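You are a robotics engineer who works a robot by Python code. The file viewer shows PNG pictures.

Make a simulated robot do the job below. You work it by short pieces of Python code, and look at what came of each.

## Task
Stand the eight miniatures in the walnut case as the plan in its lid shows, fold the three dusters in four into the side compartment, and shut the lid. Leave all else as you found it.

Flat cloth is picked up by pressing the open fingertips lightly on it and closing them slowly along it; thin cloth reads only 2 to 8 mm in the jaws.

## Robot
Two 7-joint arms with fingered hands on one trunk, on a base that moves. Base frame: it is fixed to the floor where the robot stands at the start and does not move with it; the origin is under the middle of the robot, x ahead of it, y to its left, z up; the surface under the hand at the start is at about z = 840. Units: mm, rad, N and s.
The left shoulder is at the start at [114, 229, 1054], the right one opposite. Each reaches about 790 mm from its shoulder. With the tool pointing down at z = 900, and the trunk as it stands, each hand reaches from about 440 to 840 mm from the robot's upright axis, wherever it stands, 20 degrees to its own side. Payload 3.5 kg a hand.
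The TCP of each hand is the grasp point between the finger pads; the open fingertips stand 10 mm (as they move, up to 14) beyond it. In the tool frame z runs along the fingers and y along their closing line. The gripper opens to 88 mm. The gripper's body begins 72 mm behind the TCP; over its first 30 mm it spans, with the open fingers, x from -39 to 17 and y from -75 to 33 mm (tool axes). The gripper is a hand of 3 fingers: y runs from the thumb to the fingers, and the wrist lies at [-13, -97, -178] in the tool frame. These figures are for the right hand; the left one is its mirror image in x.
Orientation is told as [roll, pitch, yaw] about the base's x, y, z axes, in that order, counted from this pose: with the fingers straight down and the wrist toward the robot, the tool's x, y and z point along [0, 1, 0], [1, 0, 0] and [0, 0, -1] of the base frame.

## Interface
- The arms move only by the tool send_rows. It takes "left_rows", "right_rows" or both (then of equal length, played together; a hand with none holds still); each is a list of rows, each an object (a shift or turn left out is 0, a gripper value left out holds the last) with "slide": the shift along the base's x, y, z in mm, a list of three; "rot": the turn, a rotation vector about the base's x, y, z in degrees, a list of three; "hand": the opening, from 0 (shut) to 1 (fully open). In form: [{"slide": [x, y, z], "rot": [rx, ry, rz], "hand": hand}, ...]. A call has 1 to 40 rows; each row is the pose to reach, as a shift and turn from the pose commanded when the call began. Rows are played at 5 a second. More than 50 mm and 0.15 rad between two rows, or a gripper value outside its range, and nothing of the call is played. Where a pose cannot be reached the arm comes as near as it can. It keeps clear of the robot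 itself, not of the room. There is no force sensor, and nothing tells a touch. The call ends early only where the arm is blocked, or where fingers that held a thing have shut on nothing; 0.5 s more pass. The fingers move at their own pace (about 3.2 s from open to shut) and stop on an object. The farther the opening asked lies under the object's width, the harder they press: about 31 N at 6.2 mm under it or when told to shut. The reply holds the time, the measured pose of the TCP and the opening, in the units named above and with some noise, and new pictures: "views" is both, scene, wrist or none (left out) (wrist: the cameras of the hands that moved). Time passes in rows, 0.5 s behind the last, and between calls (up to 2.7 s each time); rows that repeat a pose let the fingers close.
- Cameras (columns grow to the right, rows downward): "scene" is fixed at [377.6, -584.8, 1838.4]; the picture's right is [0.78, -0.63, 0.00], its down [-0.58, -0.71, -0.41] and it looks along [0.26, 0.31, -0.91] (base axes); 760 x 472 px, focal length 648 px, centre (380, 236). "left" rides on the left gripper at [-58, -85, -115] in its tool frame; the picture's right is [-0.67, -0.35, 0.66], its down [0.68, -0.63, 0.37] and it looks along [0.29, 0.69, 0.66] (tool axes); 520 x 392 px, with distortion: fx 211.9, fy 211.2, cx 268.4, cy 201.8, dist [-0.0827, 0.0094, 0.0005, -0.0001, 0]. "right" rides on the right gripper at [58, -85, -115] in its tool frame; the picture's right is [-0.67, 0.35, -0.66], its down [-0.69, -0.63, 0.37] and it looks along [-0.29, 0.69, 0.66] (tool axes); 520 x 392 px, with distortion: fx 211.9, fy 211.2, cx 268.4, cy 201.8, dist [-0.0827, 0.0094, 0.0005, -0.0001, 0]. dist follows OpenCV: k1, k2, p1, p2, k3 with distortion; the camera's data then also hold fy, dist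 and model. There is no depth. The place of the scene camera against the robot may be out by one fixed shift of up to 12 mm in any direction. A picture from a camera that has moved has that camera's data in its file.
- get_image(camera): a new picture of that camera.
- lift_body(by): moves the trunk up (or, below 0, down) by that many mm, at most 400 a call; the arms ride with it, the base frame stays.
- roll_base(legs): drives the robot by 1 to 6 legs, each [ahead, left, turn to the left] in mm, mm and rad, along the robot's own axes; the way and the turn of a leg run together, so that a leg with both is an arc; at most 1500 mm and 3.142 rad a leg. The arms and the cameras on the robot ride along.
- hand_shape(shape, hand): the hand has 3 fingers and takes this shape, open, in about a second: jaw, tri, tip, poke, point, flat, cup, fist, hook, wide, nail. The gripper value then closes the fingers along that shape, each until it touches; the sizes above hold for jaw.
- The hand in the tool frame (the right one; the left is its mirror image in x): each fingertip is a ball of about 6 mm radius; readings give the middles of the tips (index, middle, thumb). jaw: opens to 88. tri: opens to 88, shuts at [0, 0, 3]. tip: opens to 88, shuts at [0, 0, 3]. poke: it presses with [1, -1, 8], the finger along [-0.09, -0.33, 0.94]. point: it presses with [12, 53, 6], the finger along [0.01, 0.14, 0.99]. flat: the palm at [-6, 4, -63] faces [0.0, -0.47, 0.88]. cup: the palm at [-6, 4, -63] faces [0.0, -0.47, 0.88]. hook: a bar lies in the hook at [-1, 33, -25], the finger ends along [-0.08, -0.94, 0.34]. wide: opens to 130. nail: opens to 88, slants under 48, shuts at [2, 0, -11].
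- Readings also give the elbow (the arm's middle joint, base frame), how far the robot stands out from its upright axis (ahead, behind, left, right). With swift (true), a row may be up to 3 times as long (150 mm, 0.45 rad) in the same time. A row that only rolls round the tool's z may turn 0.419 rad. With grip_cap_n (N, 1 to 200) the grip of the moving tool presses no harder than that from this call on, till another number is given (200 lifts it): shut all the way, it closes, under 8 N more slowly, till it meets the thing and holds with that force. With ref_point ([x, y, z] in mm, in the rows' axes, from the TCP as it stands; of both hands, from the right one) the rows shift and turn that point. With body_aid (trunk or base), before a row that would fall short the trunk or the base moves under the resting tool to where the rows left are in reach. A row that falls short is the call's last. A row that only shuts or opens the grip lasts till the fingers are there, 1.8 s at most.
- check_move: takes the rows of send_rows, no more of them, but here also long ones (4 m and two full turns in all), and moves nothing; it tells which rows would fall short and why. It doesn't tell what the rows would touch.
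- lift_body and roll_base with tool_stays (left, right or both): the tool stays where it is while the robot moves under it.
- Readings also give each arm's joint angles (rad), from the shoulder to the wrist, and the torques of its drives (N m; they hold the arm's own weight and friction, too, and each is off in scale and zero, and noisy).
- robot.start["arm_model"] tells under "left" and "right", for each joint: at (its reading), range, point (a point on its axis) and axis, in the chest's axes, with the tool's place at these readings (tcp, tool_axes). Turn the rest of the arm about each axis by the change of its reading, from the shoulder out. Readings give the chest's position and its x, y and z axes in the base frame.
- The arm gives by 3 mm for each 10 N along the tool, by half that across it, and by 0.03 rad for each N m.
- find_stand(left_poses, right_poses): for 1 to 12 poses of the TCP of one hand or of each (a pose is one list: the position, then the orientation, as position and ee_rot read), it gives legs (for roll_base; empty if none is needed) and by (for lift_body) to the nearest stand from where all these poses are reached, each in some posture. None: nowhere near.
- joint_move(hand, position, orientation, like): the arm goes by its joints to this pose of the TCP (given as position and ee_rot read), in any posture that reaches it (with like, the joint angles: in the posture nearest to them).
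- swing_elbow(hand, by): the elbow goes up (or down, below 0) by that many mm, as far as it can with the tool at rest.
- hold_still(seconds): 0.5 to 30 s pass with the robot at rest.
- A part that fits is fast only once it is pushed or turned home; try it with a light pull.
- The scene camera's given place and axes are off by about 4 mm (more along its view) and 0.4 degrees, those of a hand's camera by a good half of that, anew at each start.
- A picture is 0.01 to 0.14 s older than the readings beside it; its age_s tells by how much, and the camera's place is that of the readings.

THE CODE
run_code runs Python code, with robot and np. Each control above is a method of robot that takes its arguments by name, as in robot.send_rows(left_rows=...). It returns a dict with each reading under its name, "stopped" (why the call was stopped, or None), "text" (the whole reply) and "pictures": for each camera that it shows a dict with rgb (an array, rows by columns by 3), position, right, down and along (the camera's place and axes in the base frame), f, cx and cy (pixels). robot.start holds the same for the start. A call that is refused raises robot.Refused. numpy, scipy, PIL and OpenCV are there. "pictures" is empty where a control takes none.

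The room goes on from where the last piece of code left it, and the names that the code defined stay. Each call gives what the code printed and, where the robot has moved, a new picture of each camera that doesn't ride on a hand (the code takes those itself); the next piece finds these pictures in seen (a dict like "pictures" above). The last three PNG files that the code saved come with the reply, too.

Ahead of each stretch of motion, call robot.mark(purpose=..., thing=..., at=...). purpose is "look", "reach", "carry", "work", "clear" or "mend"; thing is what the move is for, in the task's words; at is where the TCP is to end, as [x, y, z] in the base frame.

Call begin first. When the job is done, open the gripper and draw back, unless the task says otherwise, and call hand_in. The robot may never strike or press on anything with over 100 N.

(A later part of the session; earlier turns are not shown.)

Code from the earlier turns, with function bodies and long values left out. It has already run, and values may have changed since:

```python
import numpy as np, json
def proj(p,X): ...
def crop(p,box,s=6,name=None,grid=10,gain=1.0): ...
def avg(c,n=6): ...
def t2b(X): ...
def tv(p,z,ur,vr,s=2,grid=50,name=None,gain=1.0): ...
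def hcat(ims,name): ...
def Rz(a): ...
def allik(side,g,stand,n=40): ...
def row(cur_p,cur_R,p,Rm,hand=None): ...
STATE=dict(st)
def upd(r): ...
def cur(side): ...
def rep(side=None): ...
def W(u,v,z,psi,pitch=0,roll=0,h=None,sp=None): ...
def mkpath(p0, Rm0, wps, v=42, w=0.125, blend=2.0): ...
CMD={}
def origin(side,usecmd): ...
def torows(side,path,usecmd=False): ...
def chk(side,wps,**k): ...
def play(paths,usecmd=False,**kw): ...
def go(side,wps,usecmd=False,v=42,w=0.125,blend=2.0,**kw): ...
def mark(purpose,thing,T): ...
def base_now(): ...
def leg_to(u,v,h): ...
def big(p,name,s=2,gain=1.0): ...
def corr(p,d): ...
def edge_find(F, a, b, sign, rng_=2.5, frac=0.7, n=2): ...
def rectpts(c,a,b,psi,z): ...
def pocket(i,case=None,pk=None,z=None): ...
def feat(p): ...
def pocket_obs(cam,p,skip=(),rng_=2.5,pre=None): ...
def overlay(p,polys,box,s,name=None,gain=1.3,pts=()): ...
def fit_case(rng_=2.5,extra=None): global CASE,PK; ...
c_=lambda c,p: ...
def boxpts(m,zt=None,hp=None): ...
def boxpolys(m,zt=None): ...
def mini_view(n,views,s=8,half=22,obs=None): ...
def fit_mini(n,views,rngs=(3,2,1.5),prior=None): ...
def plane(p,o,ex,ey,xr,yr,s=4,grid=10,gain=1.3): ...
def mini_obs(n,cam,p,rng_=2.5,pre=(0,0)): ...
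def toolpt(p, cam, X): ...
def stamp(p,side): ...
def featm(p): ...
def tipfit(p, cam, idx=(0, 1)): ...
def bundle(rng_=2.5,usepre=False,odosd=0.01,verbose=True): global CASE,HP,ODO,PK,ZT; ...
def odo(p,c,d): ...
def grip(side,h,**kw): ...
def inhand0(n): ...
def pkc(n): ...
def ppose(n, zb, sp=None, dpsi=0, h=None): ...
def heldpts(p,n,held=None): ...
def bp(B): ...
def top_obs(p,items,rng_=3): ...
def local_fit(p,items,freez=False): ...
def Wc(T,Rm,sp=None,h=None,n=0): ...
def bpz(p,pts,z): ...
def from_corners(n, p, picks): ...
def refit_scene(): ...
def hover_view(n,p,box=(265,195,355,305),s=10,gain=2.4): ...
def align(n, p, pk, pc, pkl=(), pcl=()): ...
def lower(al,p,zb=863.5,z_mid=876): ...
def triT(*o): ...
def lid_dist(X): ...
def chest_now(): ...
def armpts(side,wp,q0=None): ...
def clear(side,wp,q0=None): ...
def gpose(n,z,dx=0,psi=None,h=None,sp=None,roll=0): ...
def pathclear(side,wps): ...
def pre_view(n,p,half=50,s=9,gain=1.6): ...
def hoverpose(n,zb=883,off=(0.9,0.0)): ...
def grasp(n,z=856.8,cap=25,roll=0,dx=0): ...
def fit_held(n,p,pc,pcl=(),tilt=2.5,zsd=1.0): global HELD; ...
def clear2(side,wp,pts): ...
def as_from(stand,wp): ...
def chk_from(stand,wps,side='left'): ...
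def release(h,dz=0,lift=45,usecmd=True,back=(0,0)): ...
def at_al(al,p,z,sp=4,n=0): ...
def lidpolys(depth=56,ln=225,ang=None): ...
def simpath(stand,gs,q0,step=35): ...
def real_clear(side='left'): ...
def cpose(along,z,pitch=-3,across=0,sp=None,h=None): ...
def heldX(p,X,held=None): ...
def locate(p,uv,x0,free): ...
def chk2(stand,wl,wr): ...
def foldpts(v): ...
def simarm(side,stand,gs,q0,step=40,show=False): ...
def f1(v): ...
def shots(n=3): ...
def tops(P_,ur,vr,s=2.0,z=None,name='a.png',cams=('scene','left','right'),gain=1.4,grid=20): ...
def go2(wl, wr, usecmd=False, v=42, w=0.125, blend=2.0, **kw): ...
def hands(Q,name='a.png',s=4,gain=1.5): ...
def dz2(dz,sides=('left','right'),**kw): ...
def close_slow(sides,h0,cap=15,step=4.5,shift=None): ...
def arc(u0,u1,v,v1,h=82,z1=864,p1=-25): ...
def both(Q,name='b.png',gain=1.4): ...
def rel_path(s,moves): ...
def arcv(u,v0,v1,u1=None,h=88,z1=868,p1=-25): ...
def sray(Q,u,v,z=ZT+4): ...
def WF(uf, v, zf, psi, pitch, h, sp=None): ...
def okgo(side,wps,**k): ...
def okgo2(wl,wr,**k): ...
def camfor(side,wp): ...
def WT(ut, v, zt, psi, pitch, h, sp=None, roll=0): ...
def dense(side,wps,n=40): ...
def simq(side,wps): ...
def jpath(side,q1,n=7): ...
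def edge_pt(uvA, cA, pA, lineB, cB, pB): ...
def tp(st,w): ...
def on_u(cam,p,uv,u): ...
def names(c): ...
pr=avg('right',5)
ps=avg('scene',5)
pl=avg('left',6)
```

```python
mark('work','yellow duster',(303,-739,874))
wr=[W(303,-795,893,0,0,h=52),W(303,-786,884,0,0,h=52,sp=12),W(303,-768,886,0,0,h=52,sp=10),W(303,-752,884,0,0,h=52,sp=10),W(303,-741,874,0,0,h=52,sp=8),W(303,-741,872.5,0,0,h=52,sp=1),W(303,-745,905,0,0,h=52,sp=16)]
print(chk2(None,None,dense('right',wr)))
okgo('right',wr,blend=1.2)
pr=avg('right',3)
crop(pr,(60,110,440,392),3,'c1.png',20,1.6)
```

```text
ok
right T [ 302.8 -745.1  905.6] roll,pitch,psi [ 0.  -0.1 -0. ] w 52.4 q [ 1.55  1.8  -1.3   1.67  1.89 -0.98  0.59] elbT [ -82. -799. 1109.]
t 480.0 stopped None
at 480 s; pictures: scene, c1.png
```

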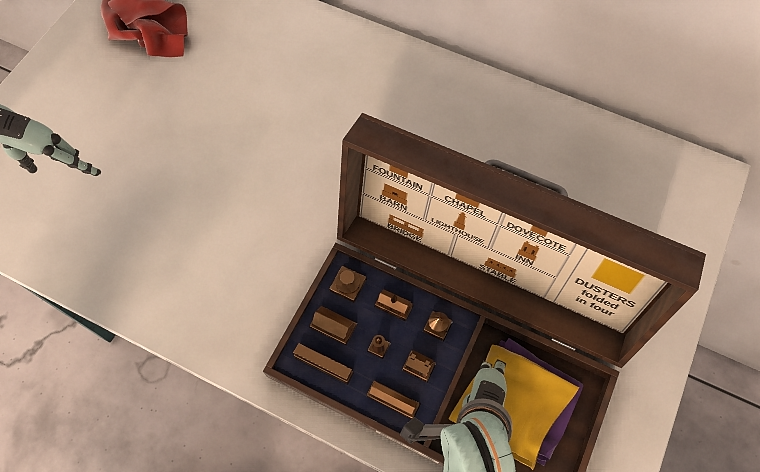

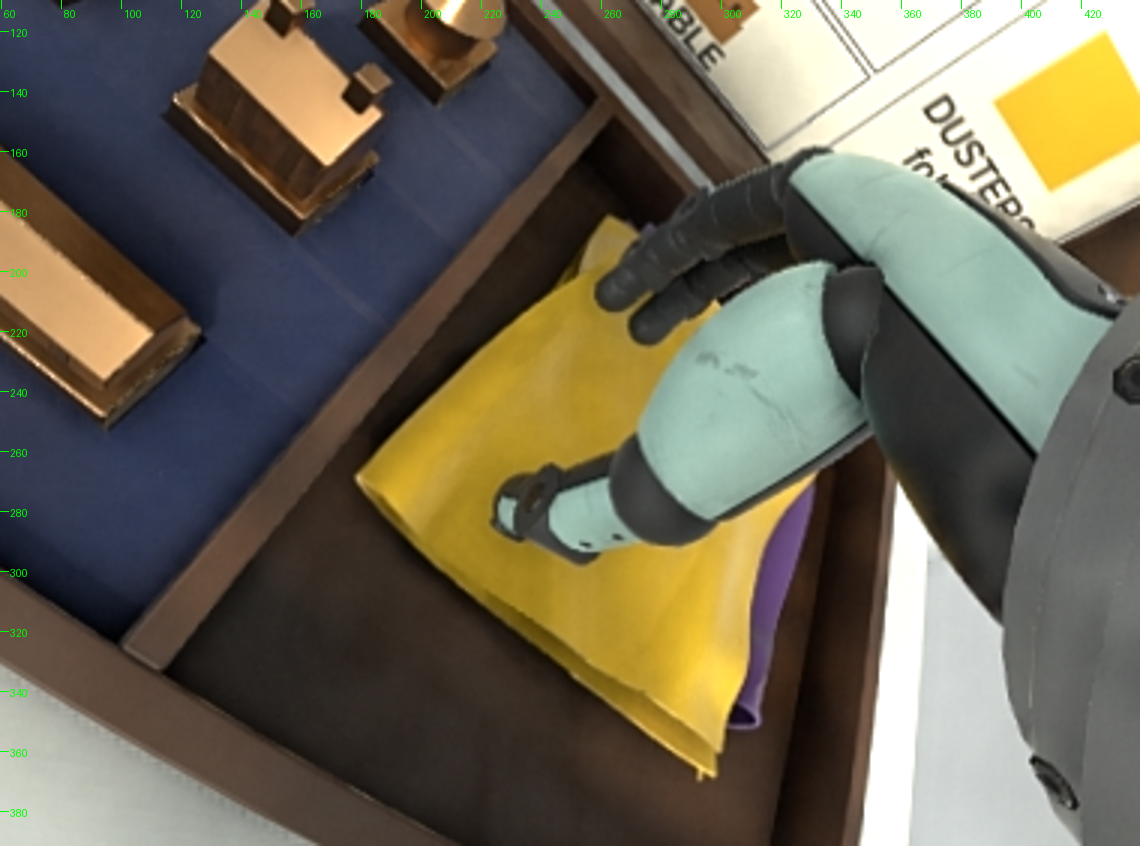

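```python
mark('clear','yellow duster',(290,-430,1060))
wr=[W(290,-745,985,0,0,h=44),W(280,-600,1050,10,-4,h=44),W(290,-430,1060,20,-8,h=44)]
wl=[W(312,-100,1045,-60,-8),W(305,-110,1055,-35,-8),W(300,-120,1060,-15,-8)]
print(chk2(None,dense('left',wl),None),chk2(None,None,dense('right',wr)))
simq('right',wr); simq('left',wl)
```

```text
ok ok
   [ 287. -706. 1002.] [ 1.66  1.81 -1.12  1.71  2.03 -1.3   0.7 ] 0.0 [ -85. -795. 1123.]
   [ 283. -552. 1053.] [ 1.83  1.6  -1.01  1.91  1.99 -1.49  1.04] 0.0 [ -26. -771. 1128.]
   [ 290. -430. 1060.] [ 1.94  1.31 -1.04  1.92  1.88 -1.53  1.24] 0.0 [  45. -719. 1132.]
   [ 309. -104. 1049.] [ 1.49  1.07 -0.41  1.65  2.11 -1.78  0.54] 0.0 [  75.  146. 1030.]
   [ 302. -117. 1058.] [ 1.71  1.22 -0.74  1.85  1.88 -1.7   1.17] 0.0 [  60.  156. 1087.]
   [ 300. -120. 1060.] [ 1.83  1.24 -0.89  1.88  1.85 -1.7   1.35] 0.0 [  57.  153. 1110.]
at 481 s; pictures: scene
```

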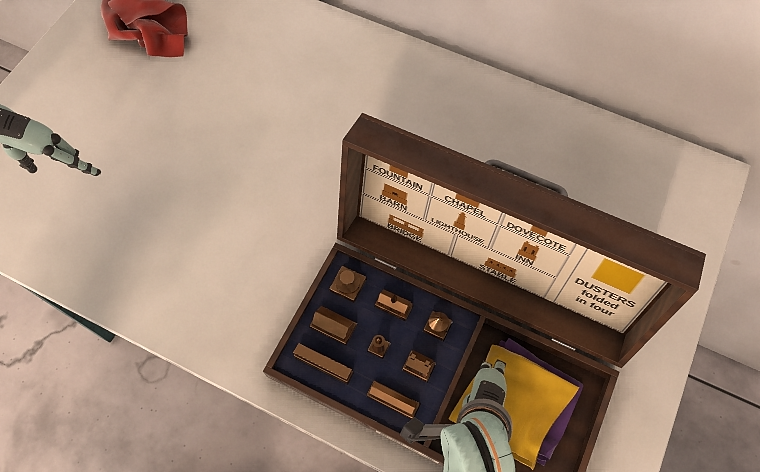

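```python
okgo2(wl,wr)
r=upd(robot.hand_shape(shape='jaw',hand='left')); rep('left')
ps=avg('scene',8); pl=avg('left',6); pr=avg('right',6)
hcat([crop(ps,(440,320,620,472),5,None,10,1.6),crop(ps,(90,0,200,70),8,None,10,1.4)],'c1.png')
both(dict(left=pl,right=pr),'b0.png')
```

```text
left T [ 300.1 -119.6 1059.8] roll,pitch,psi [ -0.1  -8.  -14.9] w 80.8 q [ 1.77  1.22 -0.79  1.89  1.86 -1.77  1.37] elbT [  59.  151. 1099.]
right T [ 290.2 -429.6 1059.5] roll,pitch,psi [-0. -8. 20.] w 43.4 q [ 2.04  1.34 -1.17  1.93  1.88 -1.46  1.24] elbT [  34. -721. 1150.]
t 486.1 stopped None
left T [ 300.2 -119.6 1059.8] roll,pitch,psi [ -0.1  -8.  -14.9] w 80.6 q [ 1.77  1.22 -0.79  1.89  1.86 -1.77  1.37] elbT [  59.  151. 1099.]
t 487.1 stopped None
at 488 s; pictures: scene, c1.png, b0.png
```

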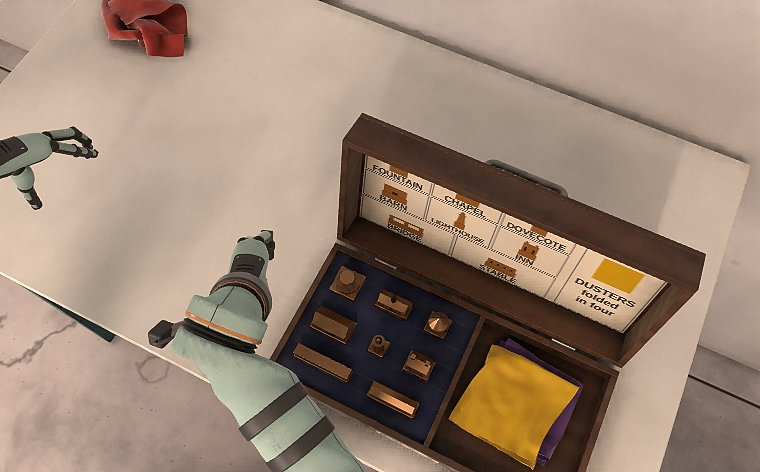

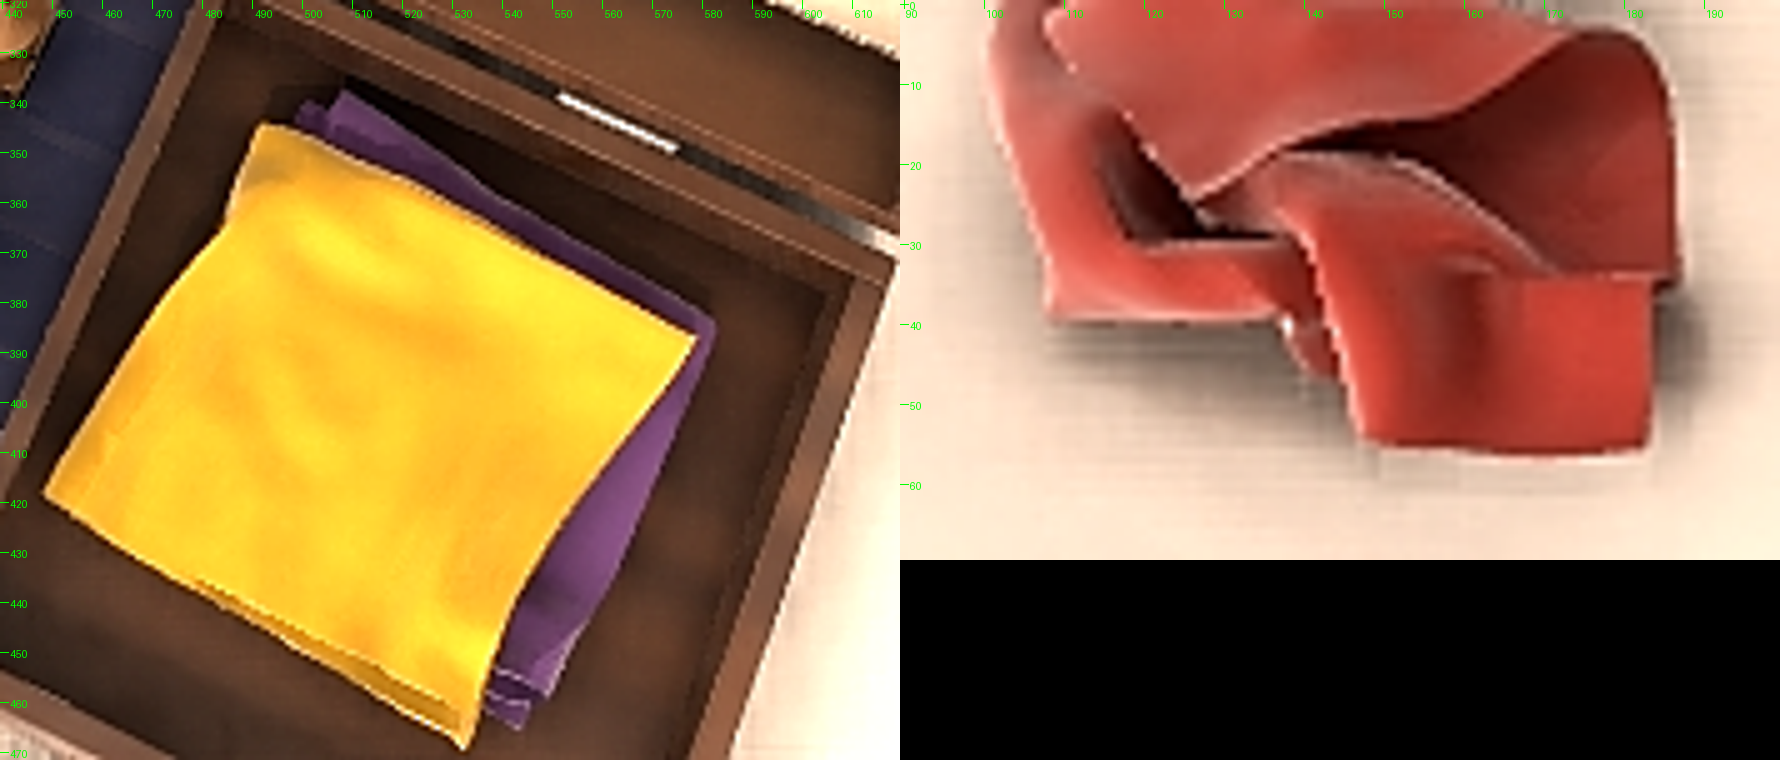

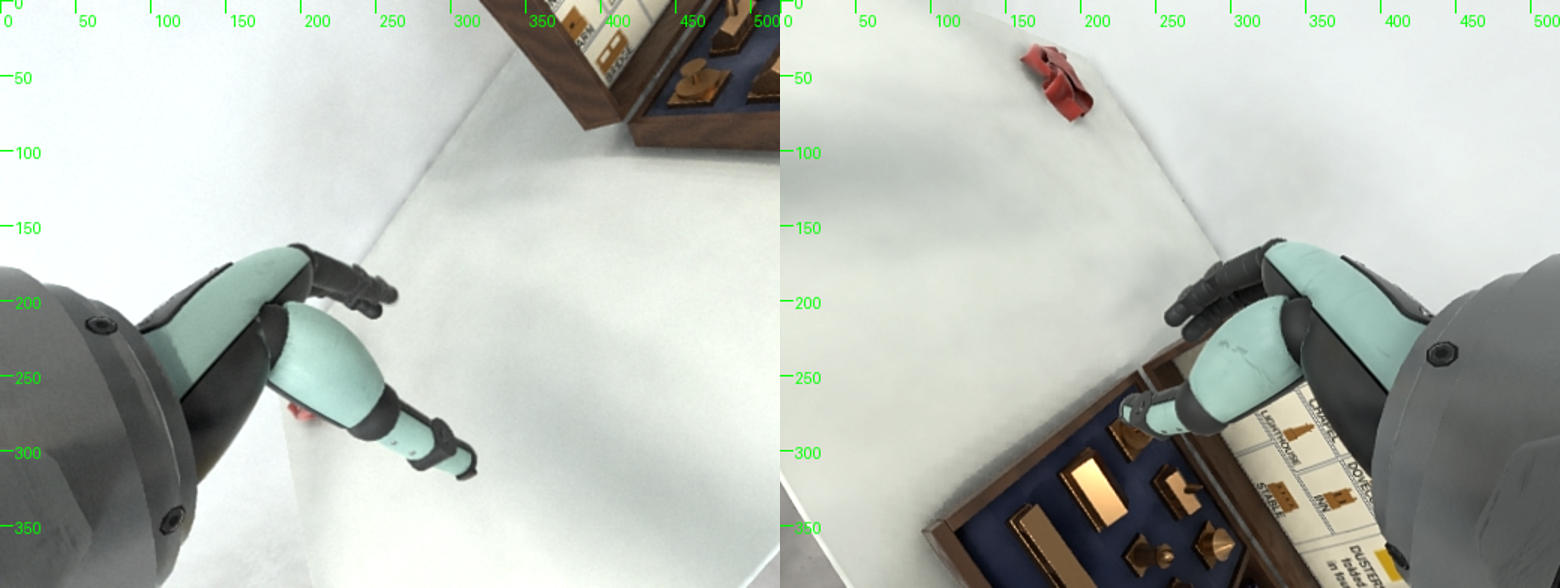

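```python
print([ (k,v) for k,v in STATE.items() if 'stand' in k or 'out' in k])
mark('reach','red duster',(510,-45,1060))
r=upd(robot.roll_base(legs=[leg_to(-60,100,0)])); CMD.clear(); rep(); print(base_now())
pl=avg('left',6); pr=avg('right',6); ps=avg('scene',6)
both(dict(left=pl,right=pr),'b0.png')
tops(dict(left=pl,right=pr,scene=ps),(590,830),(-40,260),2,860,'t1.png')
```

```text
[('stands out', [640.0, 250.0, 500.0, 500.0]), ("left joints allow a turn about the tool's z of", [1.571, -1.745]), ('left hand out of reach, approached as far as the arm can', 'row 1'), ("right joints allow a turn about the tool's z of", [1.92, -1.571]), ('right hand out of reach, approached as far as the arm can', 'row 1')]
left T [ 519.   267.8 1059.2] roll,pitch,psi [ -0.1  -7.9 -15.1] w 82.3 q [ 1.77  1.22 -0.79  1.89  1.86 -1.77  1.37] elbT [ 279.  539. 1099.]
right T [ 508.   -42.1 1059.1] roll,pitch,psi [-0.1 -8.  19.8] w 43.4 q [ 2.04  1.34 -1.17  1.93  1.88 -1.46  1.24] elbT [ 251. -333. 1150.]
t 491.3 stopped None
(np.float64(-62.7027948455895), np.float64(105.70288320832083), np.float64(-0.24822325034843828))
at 491 s; pictures: scene, b0.png, t1.png
```

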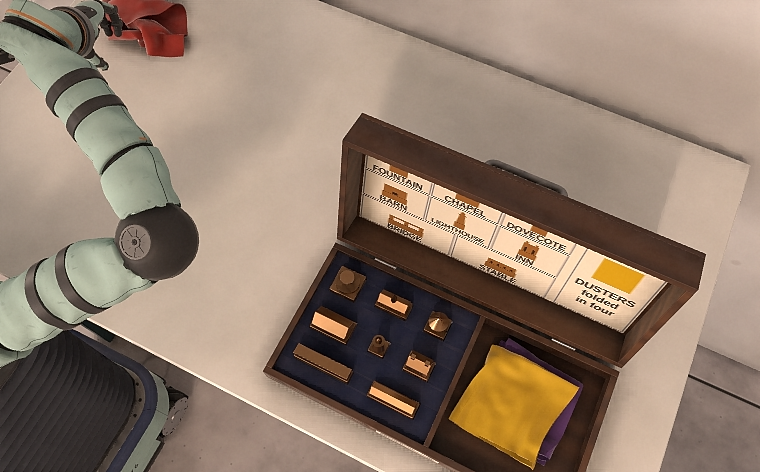

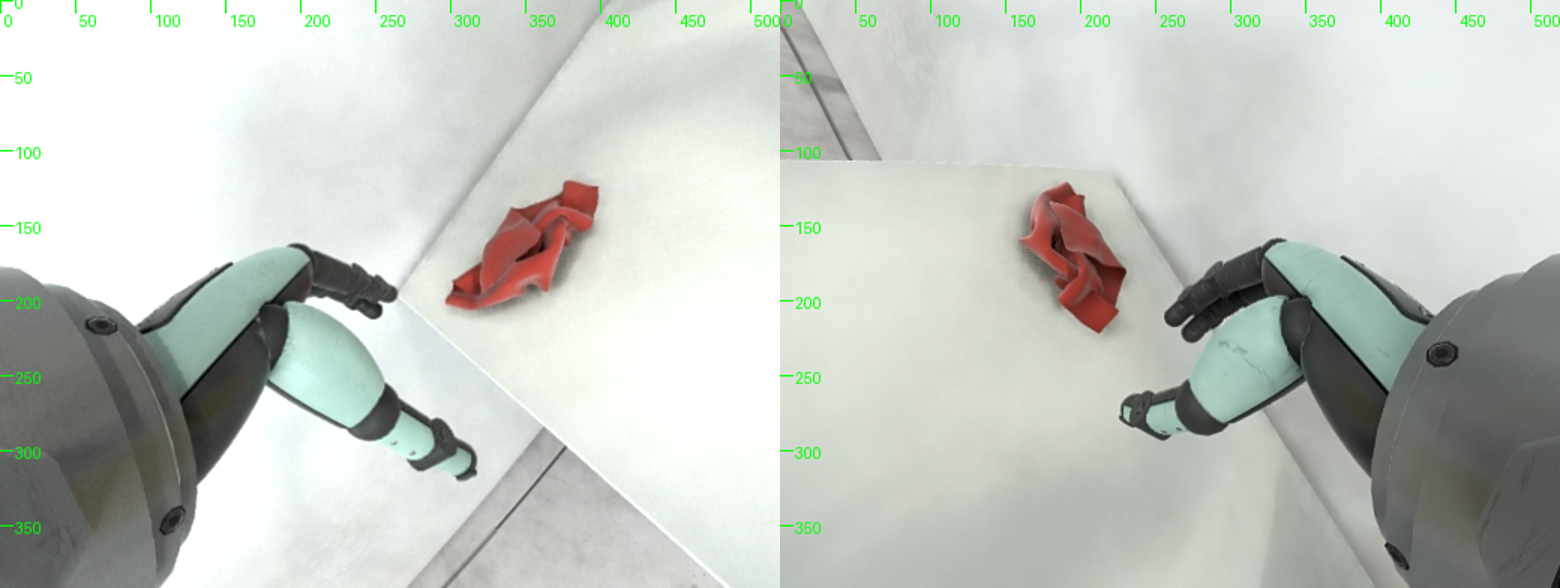

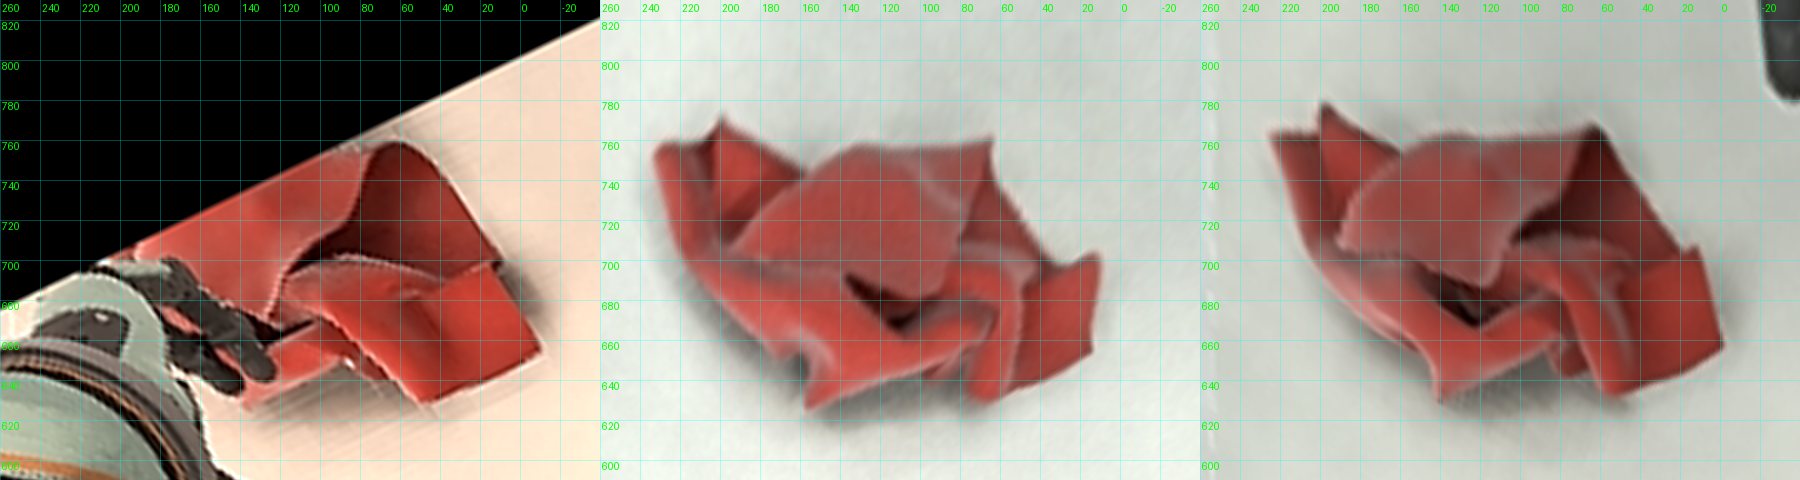

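```python
mark('reach','red duster',(660,-20,935))
wl=[W(640,205,950,-30,-4,h=44)]; wr=[W(660,-25,935,40,-3,h=40)]
print(chk2(None,dense('left',wl),None),chk2(None,None,dense('right',wr)))
okgo2(wl,wr)
pl=avg('left',8); pr=avg('right',8)
both(dict(left=pl,right=pr),'b0.png')
```

```text
ok ok
left T [639.6 204.3 950. ] roll,pitch,psi [  0.2  -4.  -30.2] w 43.2 q [ 1.64  0.79 -0.81  1.32  1.62 -1.48  0.72] elbT [ 342.  447. 1027.]
right T [659.4 -25.6 935.4] roll,pitch,psi [ 0.2 -3.  39.7] w 40.1 q [ 1.76  0.88 -1.09  1.12  1.94 -1.24  0.27] elbT [ 336. -245. 1060.]
t 493.8 stopped None
at 494 s; pictures: scene, b0.png
```

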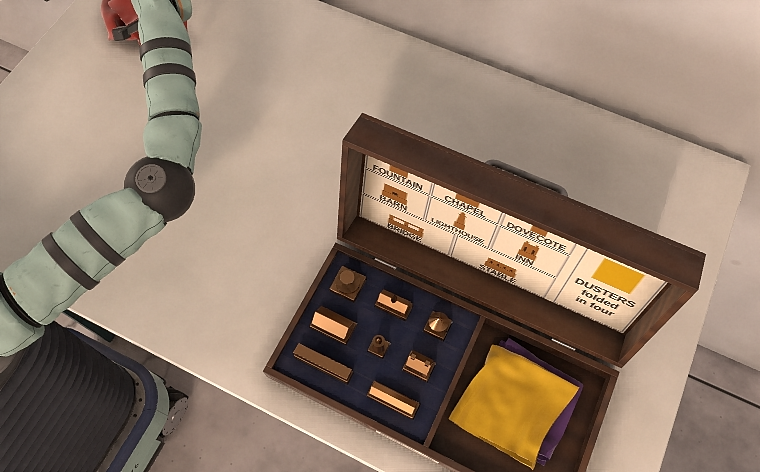

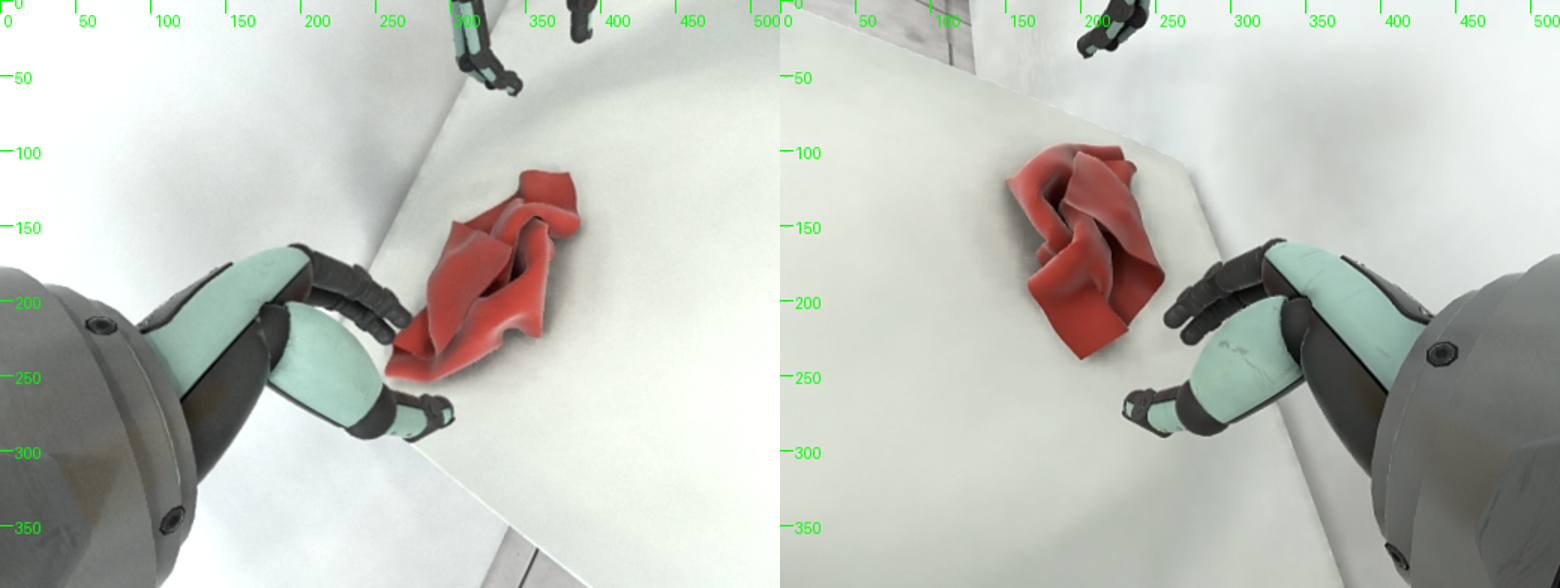

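```python
pl=avg('left',14); pr=avg('right',14)
crop(pl,(250,105,395,262),8,'c1.png',10,1.6)
crop(pr,(140,88,265,248),8,'c2.png',10,1.7)
```

```text
at 494 s; pictures: c1.png, c2.png
```

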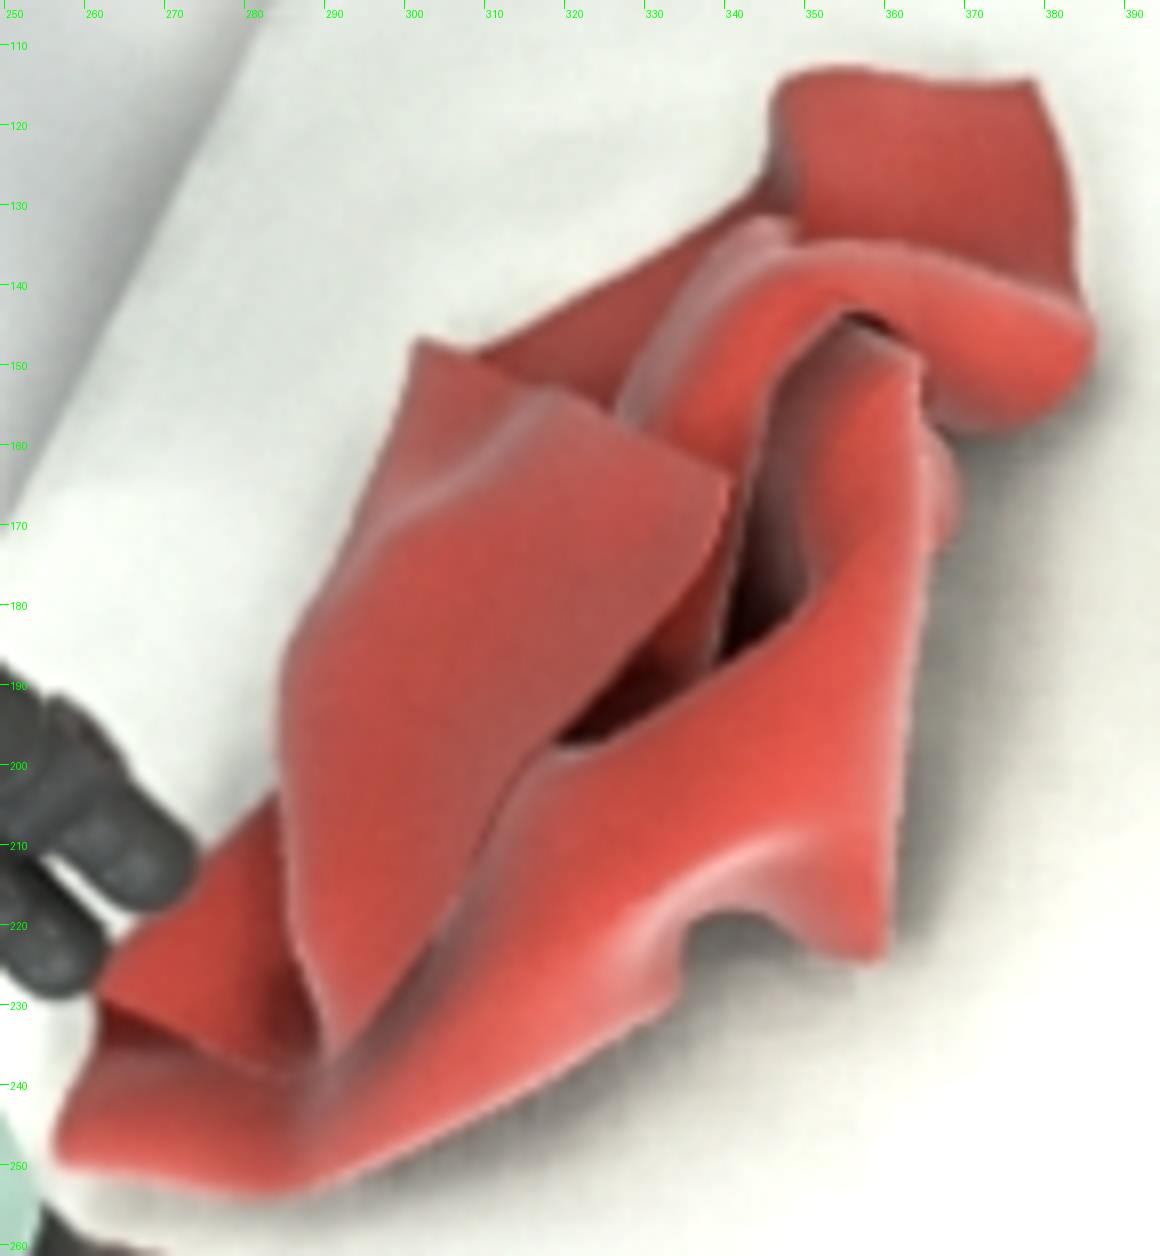

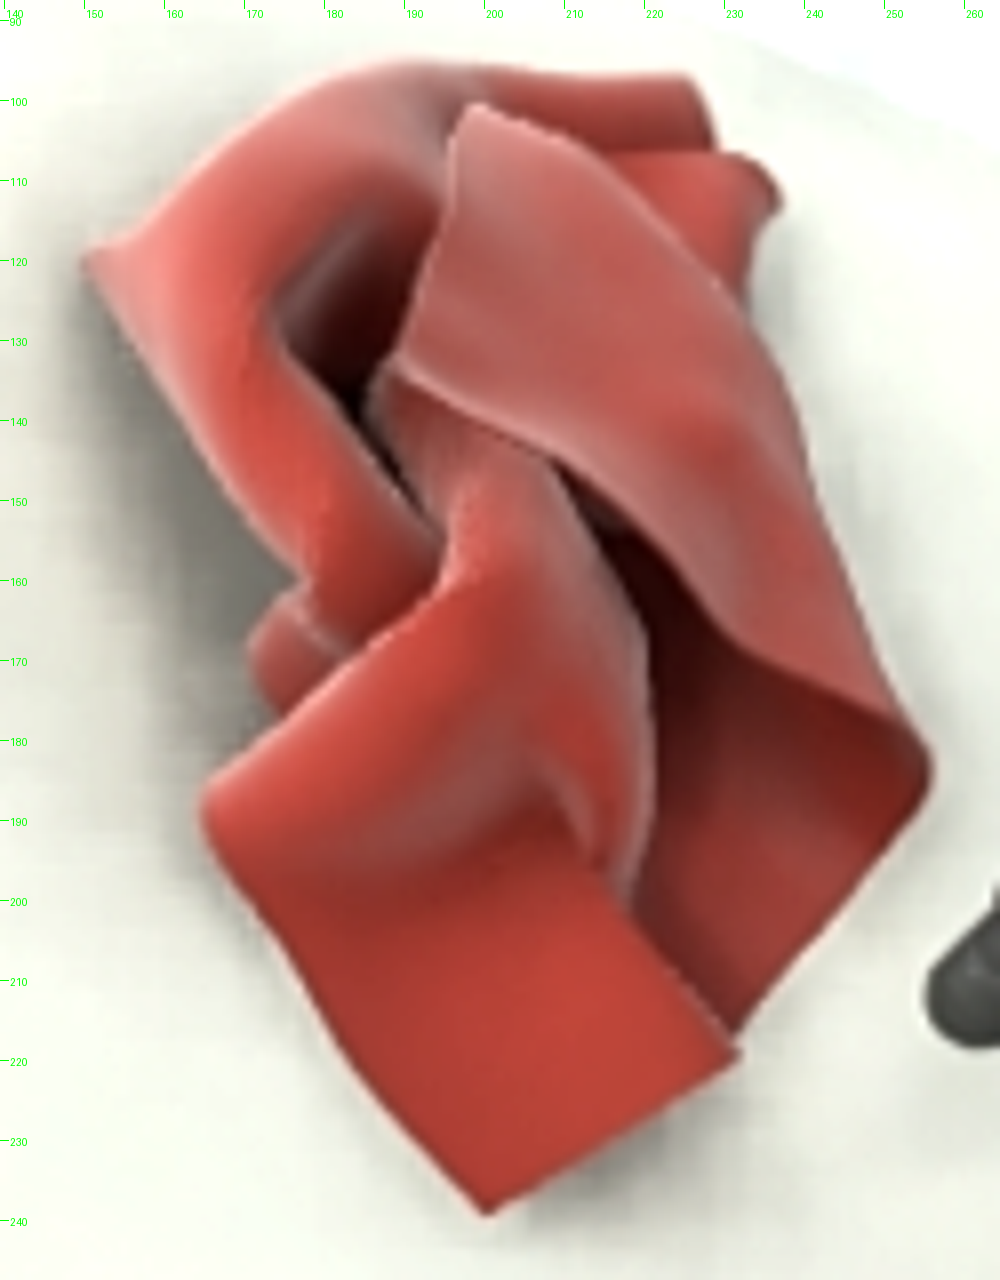

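```python
RP={}
for n_,a,b in [('A',(379,114.5),(200.5,239.3)),('Az',(347.5,114),(232,219)),('apex',(302,147),(256,183)),('hump',(318,153),(232,168)),('B',(340.5,164),(189,132.5)),('B2',(291,237),(199,100.5)),('C',(359.5,224),(150,120)),('Ah',(386,147),(165,188)),('Zin',(349,131),(218,200)),('D',(256.5,249),(226,97.5)),('D2',(262,229),(236,110))]:
    X_,e_=triT(('left',pl,a),('right',pr,b)); RP[n_]=X_; print(n_,X_,e_)
hcat([tv(c_('right',pr),845,(620,760),(-20,120),6,10,None,1.7),tv(c_('left',pl),880,(630,770),(60,200),6,10,None,1.7)],'t1.png')
```

```text
A [ 6.712e+02 -2.000e-01  8.409e+02] [1.4, 1.7]
Az [703.   12.2 863. ] [1.3, 1.6]
apex [764.6  62.1 859.9] [1.4, 1.6]
hump [720.7  77.5 867.8] [2.1, 2.2]
B [661.1 104.  887.5] [0.8, 0.8]
B2 [710.1 195.1 857.1] [0.6, 0.5]
C [641.1 151.5 842.4] [1.7, 1.6]
Ah [640.9  57.3 849.6] [1.4, 1.6]
Zin [693.4  37.8 859. ] [2.0, 2.3]
D [772.  232.5 849.8] [1.8, 1.6]
D2 [777.6 202.  854.6] [3.1, 2.8]
at 494 s; pictures: t1.png
```

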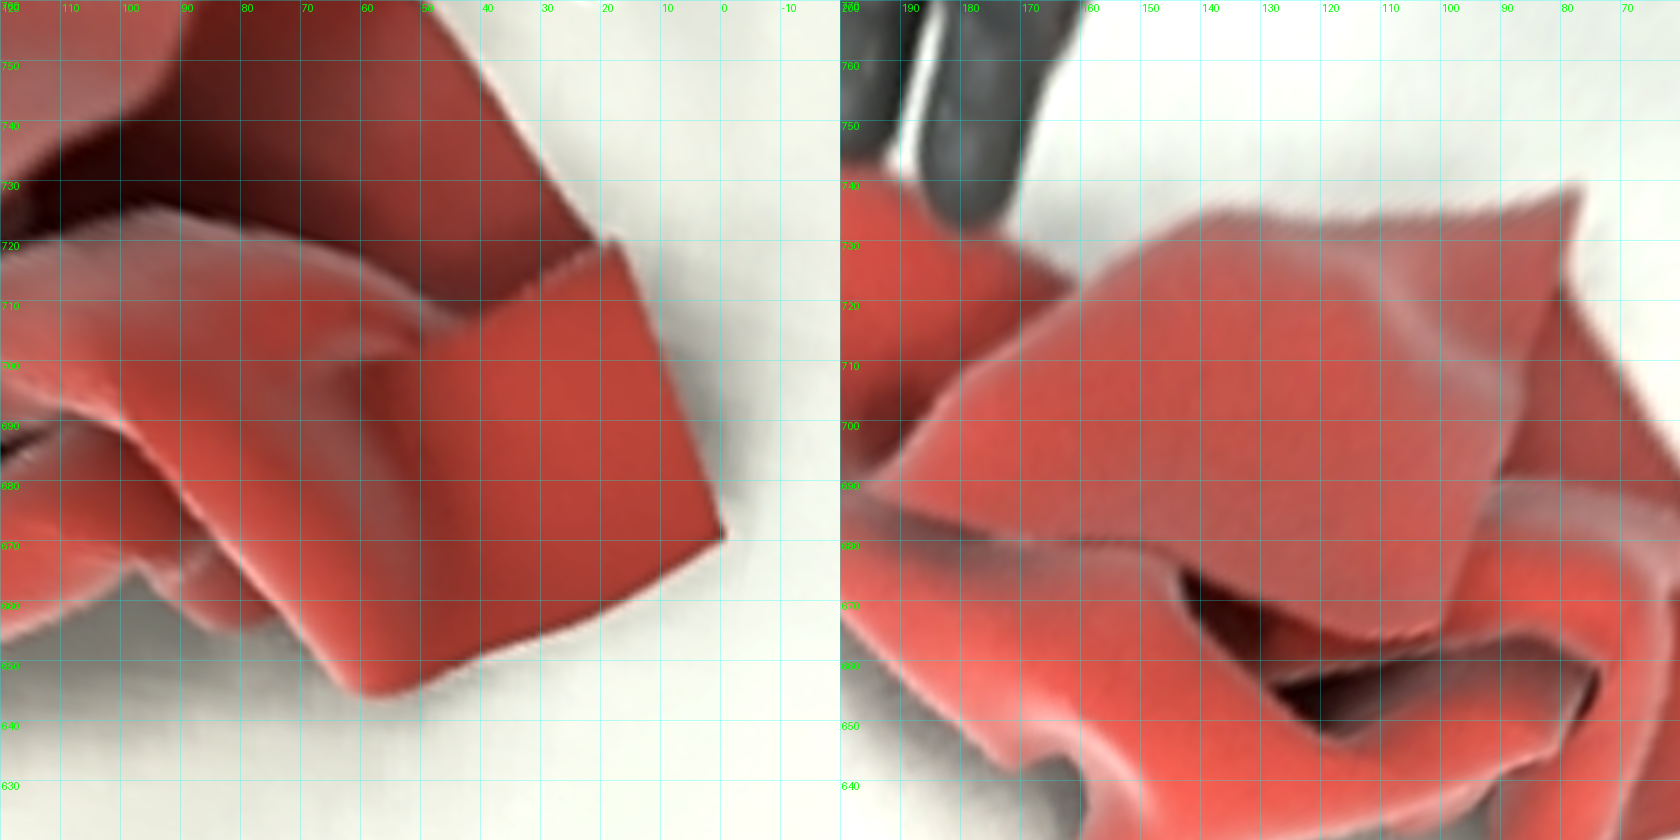

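```python
hcat([crop(pl,(305,135,375,215),11,None,5,1.9),crop(pr,(165,105,235,185),11,None,5,2.0)],'c1.png')
# flap's near edge
for uv in [(338,173),(332,181),(325,189)]:
    print('edge',uv,edge_pt(uv,'left',pl,((189,132),(196.5,104)),'right',pr))
for uv in [(333,160),(326,156)]:
    print('edgeAB',uv,edge_pt(uv,'left',pl,((189,132.5),(215,150)),'right',pr))
for uv in [(346,153),(343,165),(341,176),(339,186)]:
    print('roll',uv,edge_pt(uv,'left',pl,((195,158),(184.5,137)),'right',pr))
```

```text
edge (338, 173) (2.2, array([665.7, 111.2, 880.1]), np.float64(0.0))
edge (332, 181) (0.0, array([671.9, 119.2, 874.3]), np.float64(0.05))
edge (325, 189) (0.0, array([676.5, 130.1, 874.3]), np.float64(0.29))
edgeAB (333, 160) (0.0, array([672.5,  99.2, 886.5]), np.float64(0.37))
edgeAB (326, 156) (0.0, array([686.2,  93.1, 884.6]), np.float64(0.8))
roll (346, 153) (0.0, array([665.4,  85.4, 879.3]), np.float64(0.26))
roll (343, 165) (0.0, array([667.1,  97.7, 873.7]), np.float64(0.57))
roll (341, 176) (0.2, array([665.5, 110.5, 871.6]), np.float64(0.98))
roll (339, 186) (1.6, array([671.2, 118.4, 861. ]), np.float64(0.96))
at 494 s; pictures: c1.png
```

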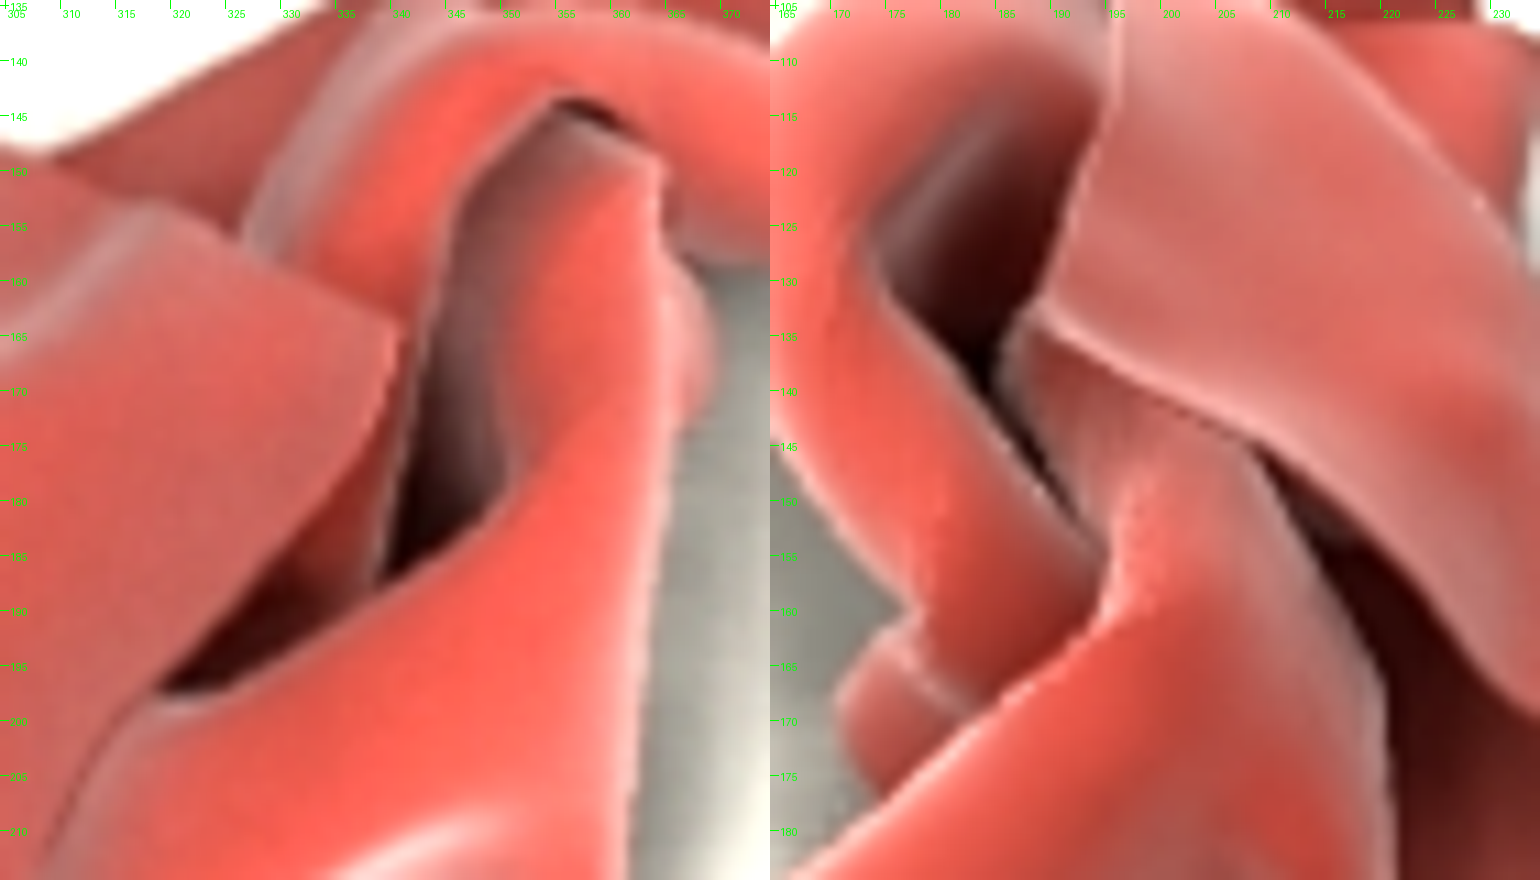

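```python
wl=[W(635,140,945,-8,-22,h=30),WT(640,99,905,10,-38,30),WT(650,101,879,12,-38,30,sp=14)]
print(chk2(None,dense('left',wl+[WT(674,107,877.5,12,-38,30)]),None)); simq('left',wl+[WT(674,107,877.5,12,-38,30)])
```

```text
ok
   [636. 156. 946.] [ 1.63  0.74 -0.93  1.54  1.15 -1.45  1.31] 0.0 [ 348.  435. 1013.]
   [653. 107. 923.] [ 1.56  0.43 -0.98  1.44  0.58 -1.75  1.85] 0.0 [354. 354. 961.]
   [689. 110. 893.] [ 1.5   0.29 -0.88  1.2   0.3  -1.6   1.78] 0.0 [345. 319. 932.]
at 494 s; pictures: scene
```

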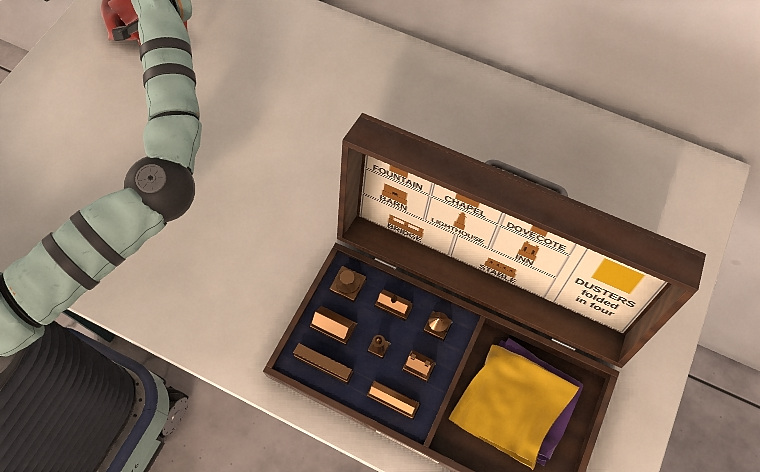

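```python
mark('reach','red duster',(688,108,890))
wl=[W(635,145,945,-12,-20,h=30),WT(640,105,905,2,-34,30),WT(649,105,879,3,-34,30,sp=14)]
print(chk2(None,dense('left',wl+[WT(674,108,877.5,3,-34,30)]),None)); simq('left',wl+[WT(674,108,877.5,3,-34,30)])
okgo('left',wl)
pl=avg('left',5); pr=avg('right',5)
hcat([crop(pl,(220,170,380,330),5,None,10,1.8),crop(pr,(130,70,270,230),5,None,10,1.8)],'c1.png')
```

```text
ok
   [636. 154. 945.] [ 1.62  0.74 -0.92  1.54  1.14 -1.43  1.29] 0.0 [ 348.  435. 1010.]
   [659. 106. 911.] [ 1.54  0.47 -0.98  1.44  0.57 -1.59  1.74] 0.0 [353. 366. 958.]
   [690. 109. 892.] [ 1.53  0.4  -0.95  1.27  0.45 -1.44  1.66] 0.0 [351. 348. 948.]
left T [664.7 104.9 893.6] roll,pitch,psi [ -0.4 -34.    3.5] w 29.8 q [ 1.53  0.46 -1.01  1.42  0.54 -1.58  1.79] elbT [350. 363. 956.]
t 496.4 stopped None
at 496 s; pictures: scene, c1.png
```

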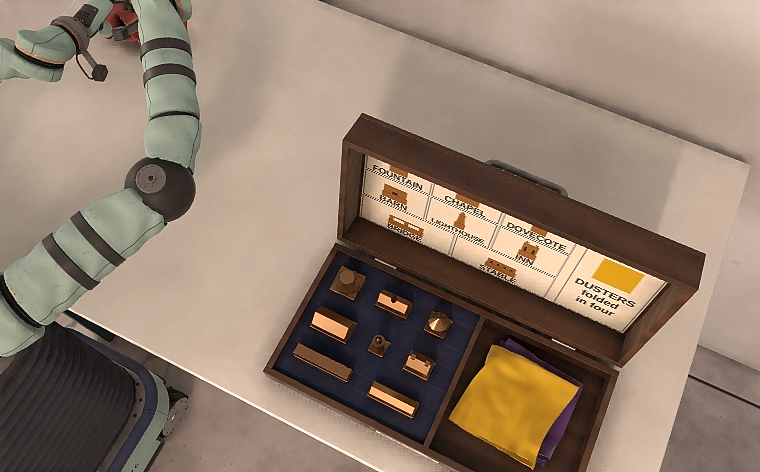

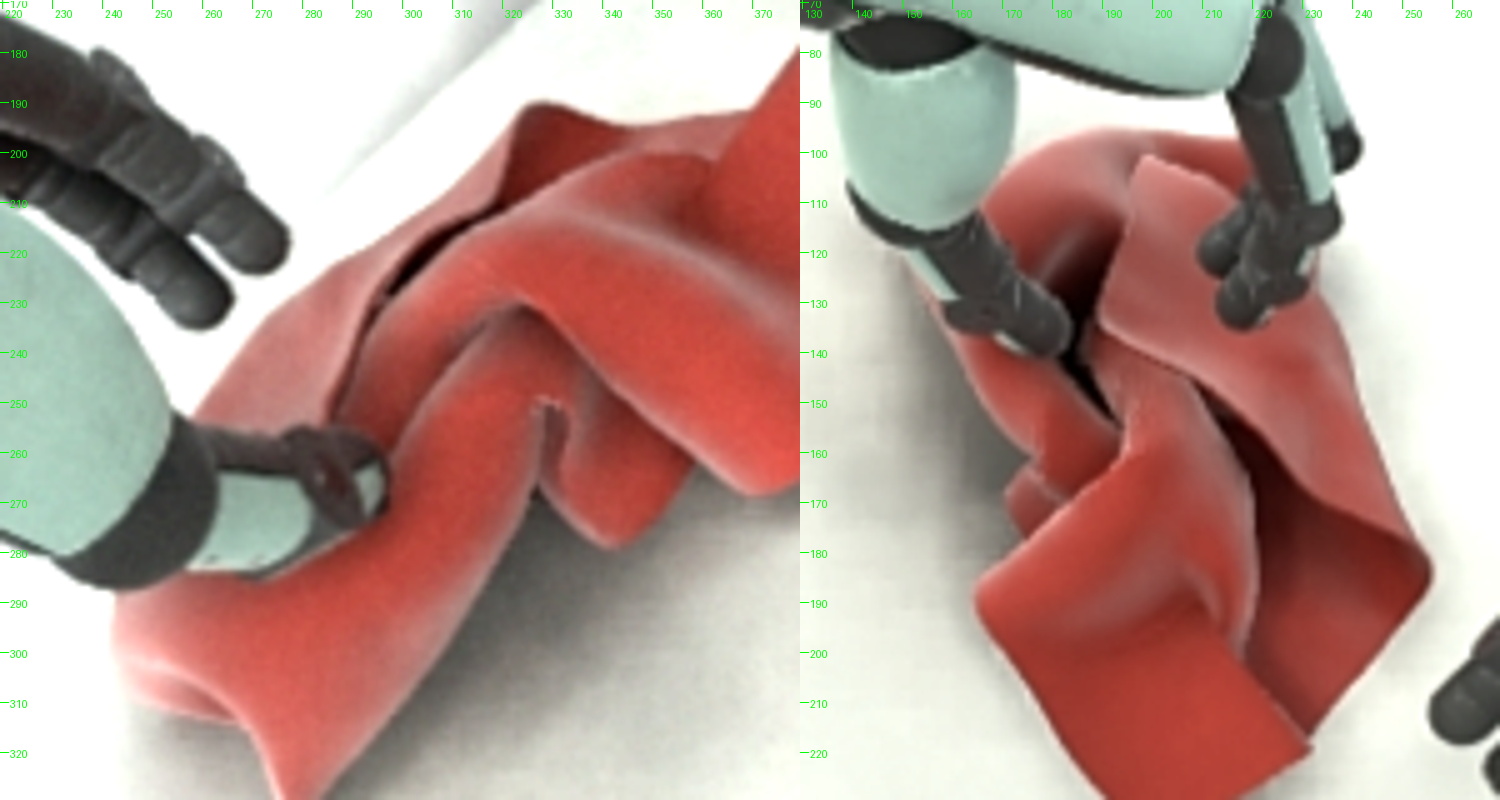

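```python
for P_ in [(661,104,887),(666,111,880),(672,119,874),(672.5,99,886.5),(686,93,884.6),(649,105,879),(665.4,85.4,879.3)]:
    print(P_,np.round(proj(c_('left',pl),t2b(P_)),1),np.round(proj(c_('right',pr),t2b(P_)),1))
pl=avg('left',10)
crop(pl,(255,195,335,275),12,'c1.png',5,2.0)
for uv in [(285,254),(287,247),(290,240),(294,231)]:
    print(uv,triT(('left',pl,uv),('right',pr,(189,132.5))))
```

```text
(661, 104, 887) [280.3 247.5] [188.  132.9]
(666, 111, 880) [280.9 254.8] [188.2 132.5]
(672, 119, 874) [279.8 260.6] [189.4 131. ]
(672.5, 99, 886.5) [286.1 235.7] [198.7 139.1]
(686, 93, 884.6) [293.4 224.3] [209.9 146.6]
(649, 105, 879) [286.7 265.3] [173.7 134.6]
(665.4, 85.4, 879.3) [306.2 235.5] [192.2 152.5]
(285, 254) (array([667.4, 110.3, 878.6]), [2.1, 1.5])
(287, 247) (array([663. , 103.4, 884.7]), [3.7, 2.6])
(290, 240) (array([658.9,  96.7, 890. ]), [5.8, 4.1])
(294, 231) (array([653.9,  88.9, 896.2]), [8.6, 5.9])
at 496 s; pictures: c1.png
```

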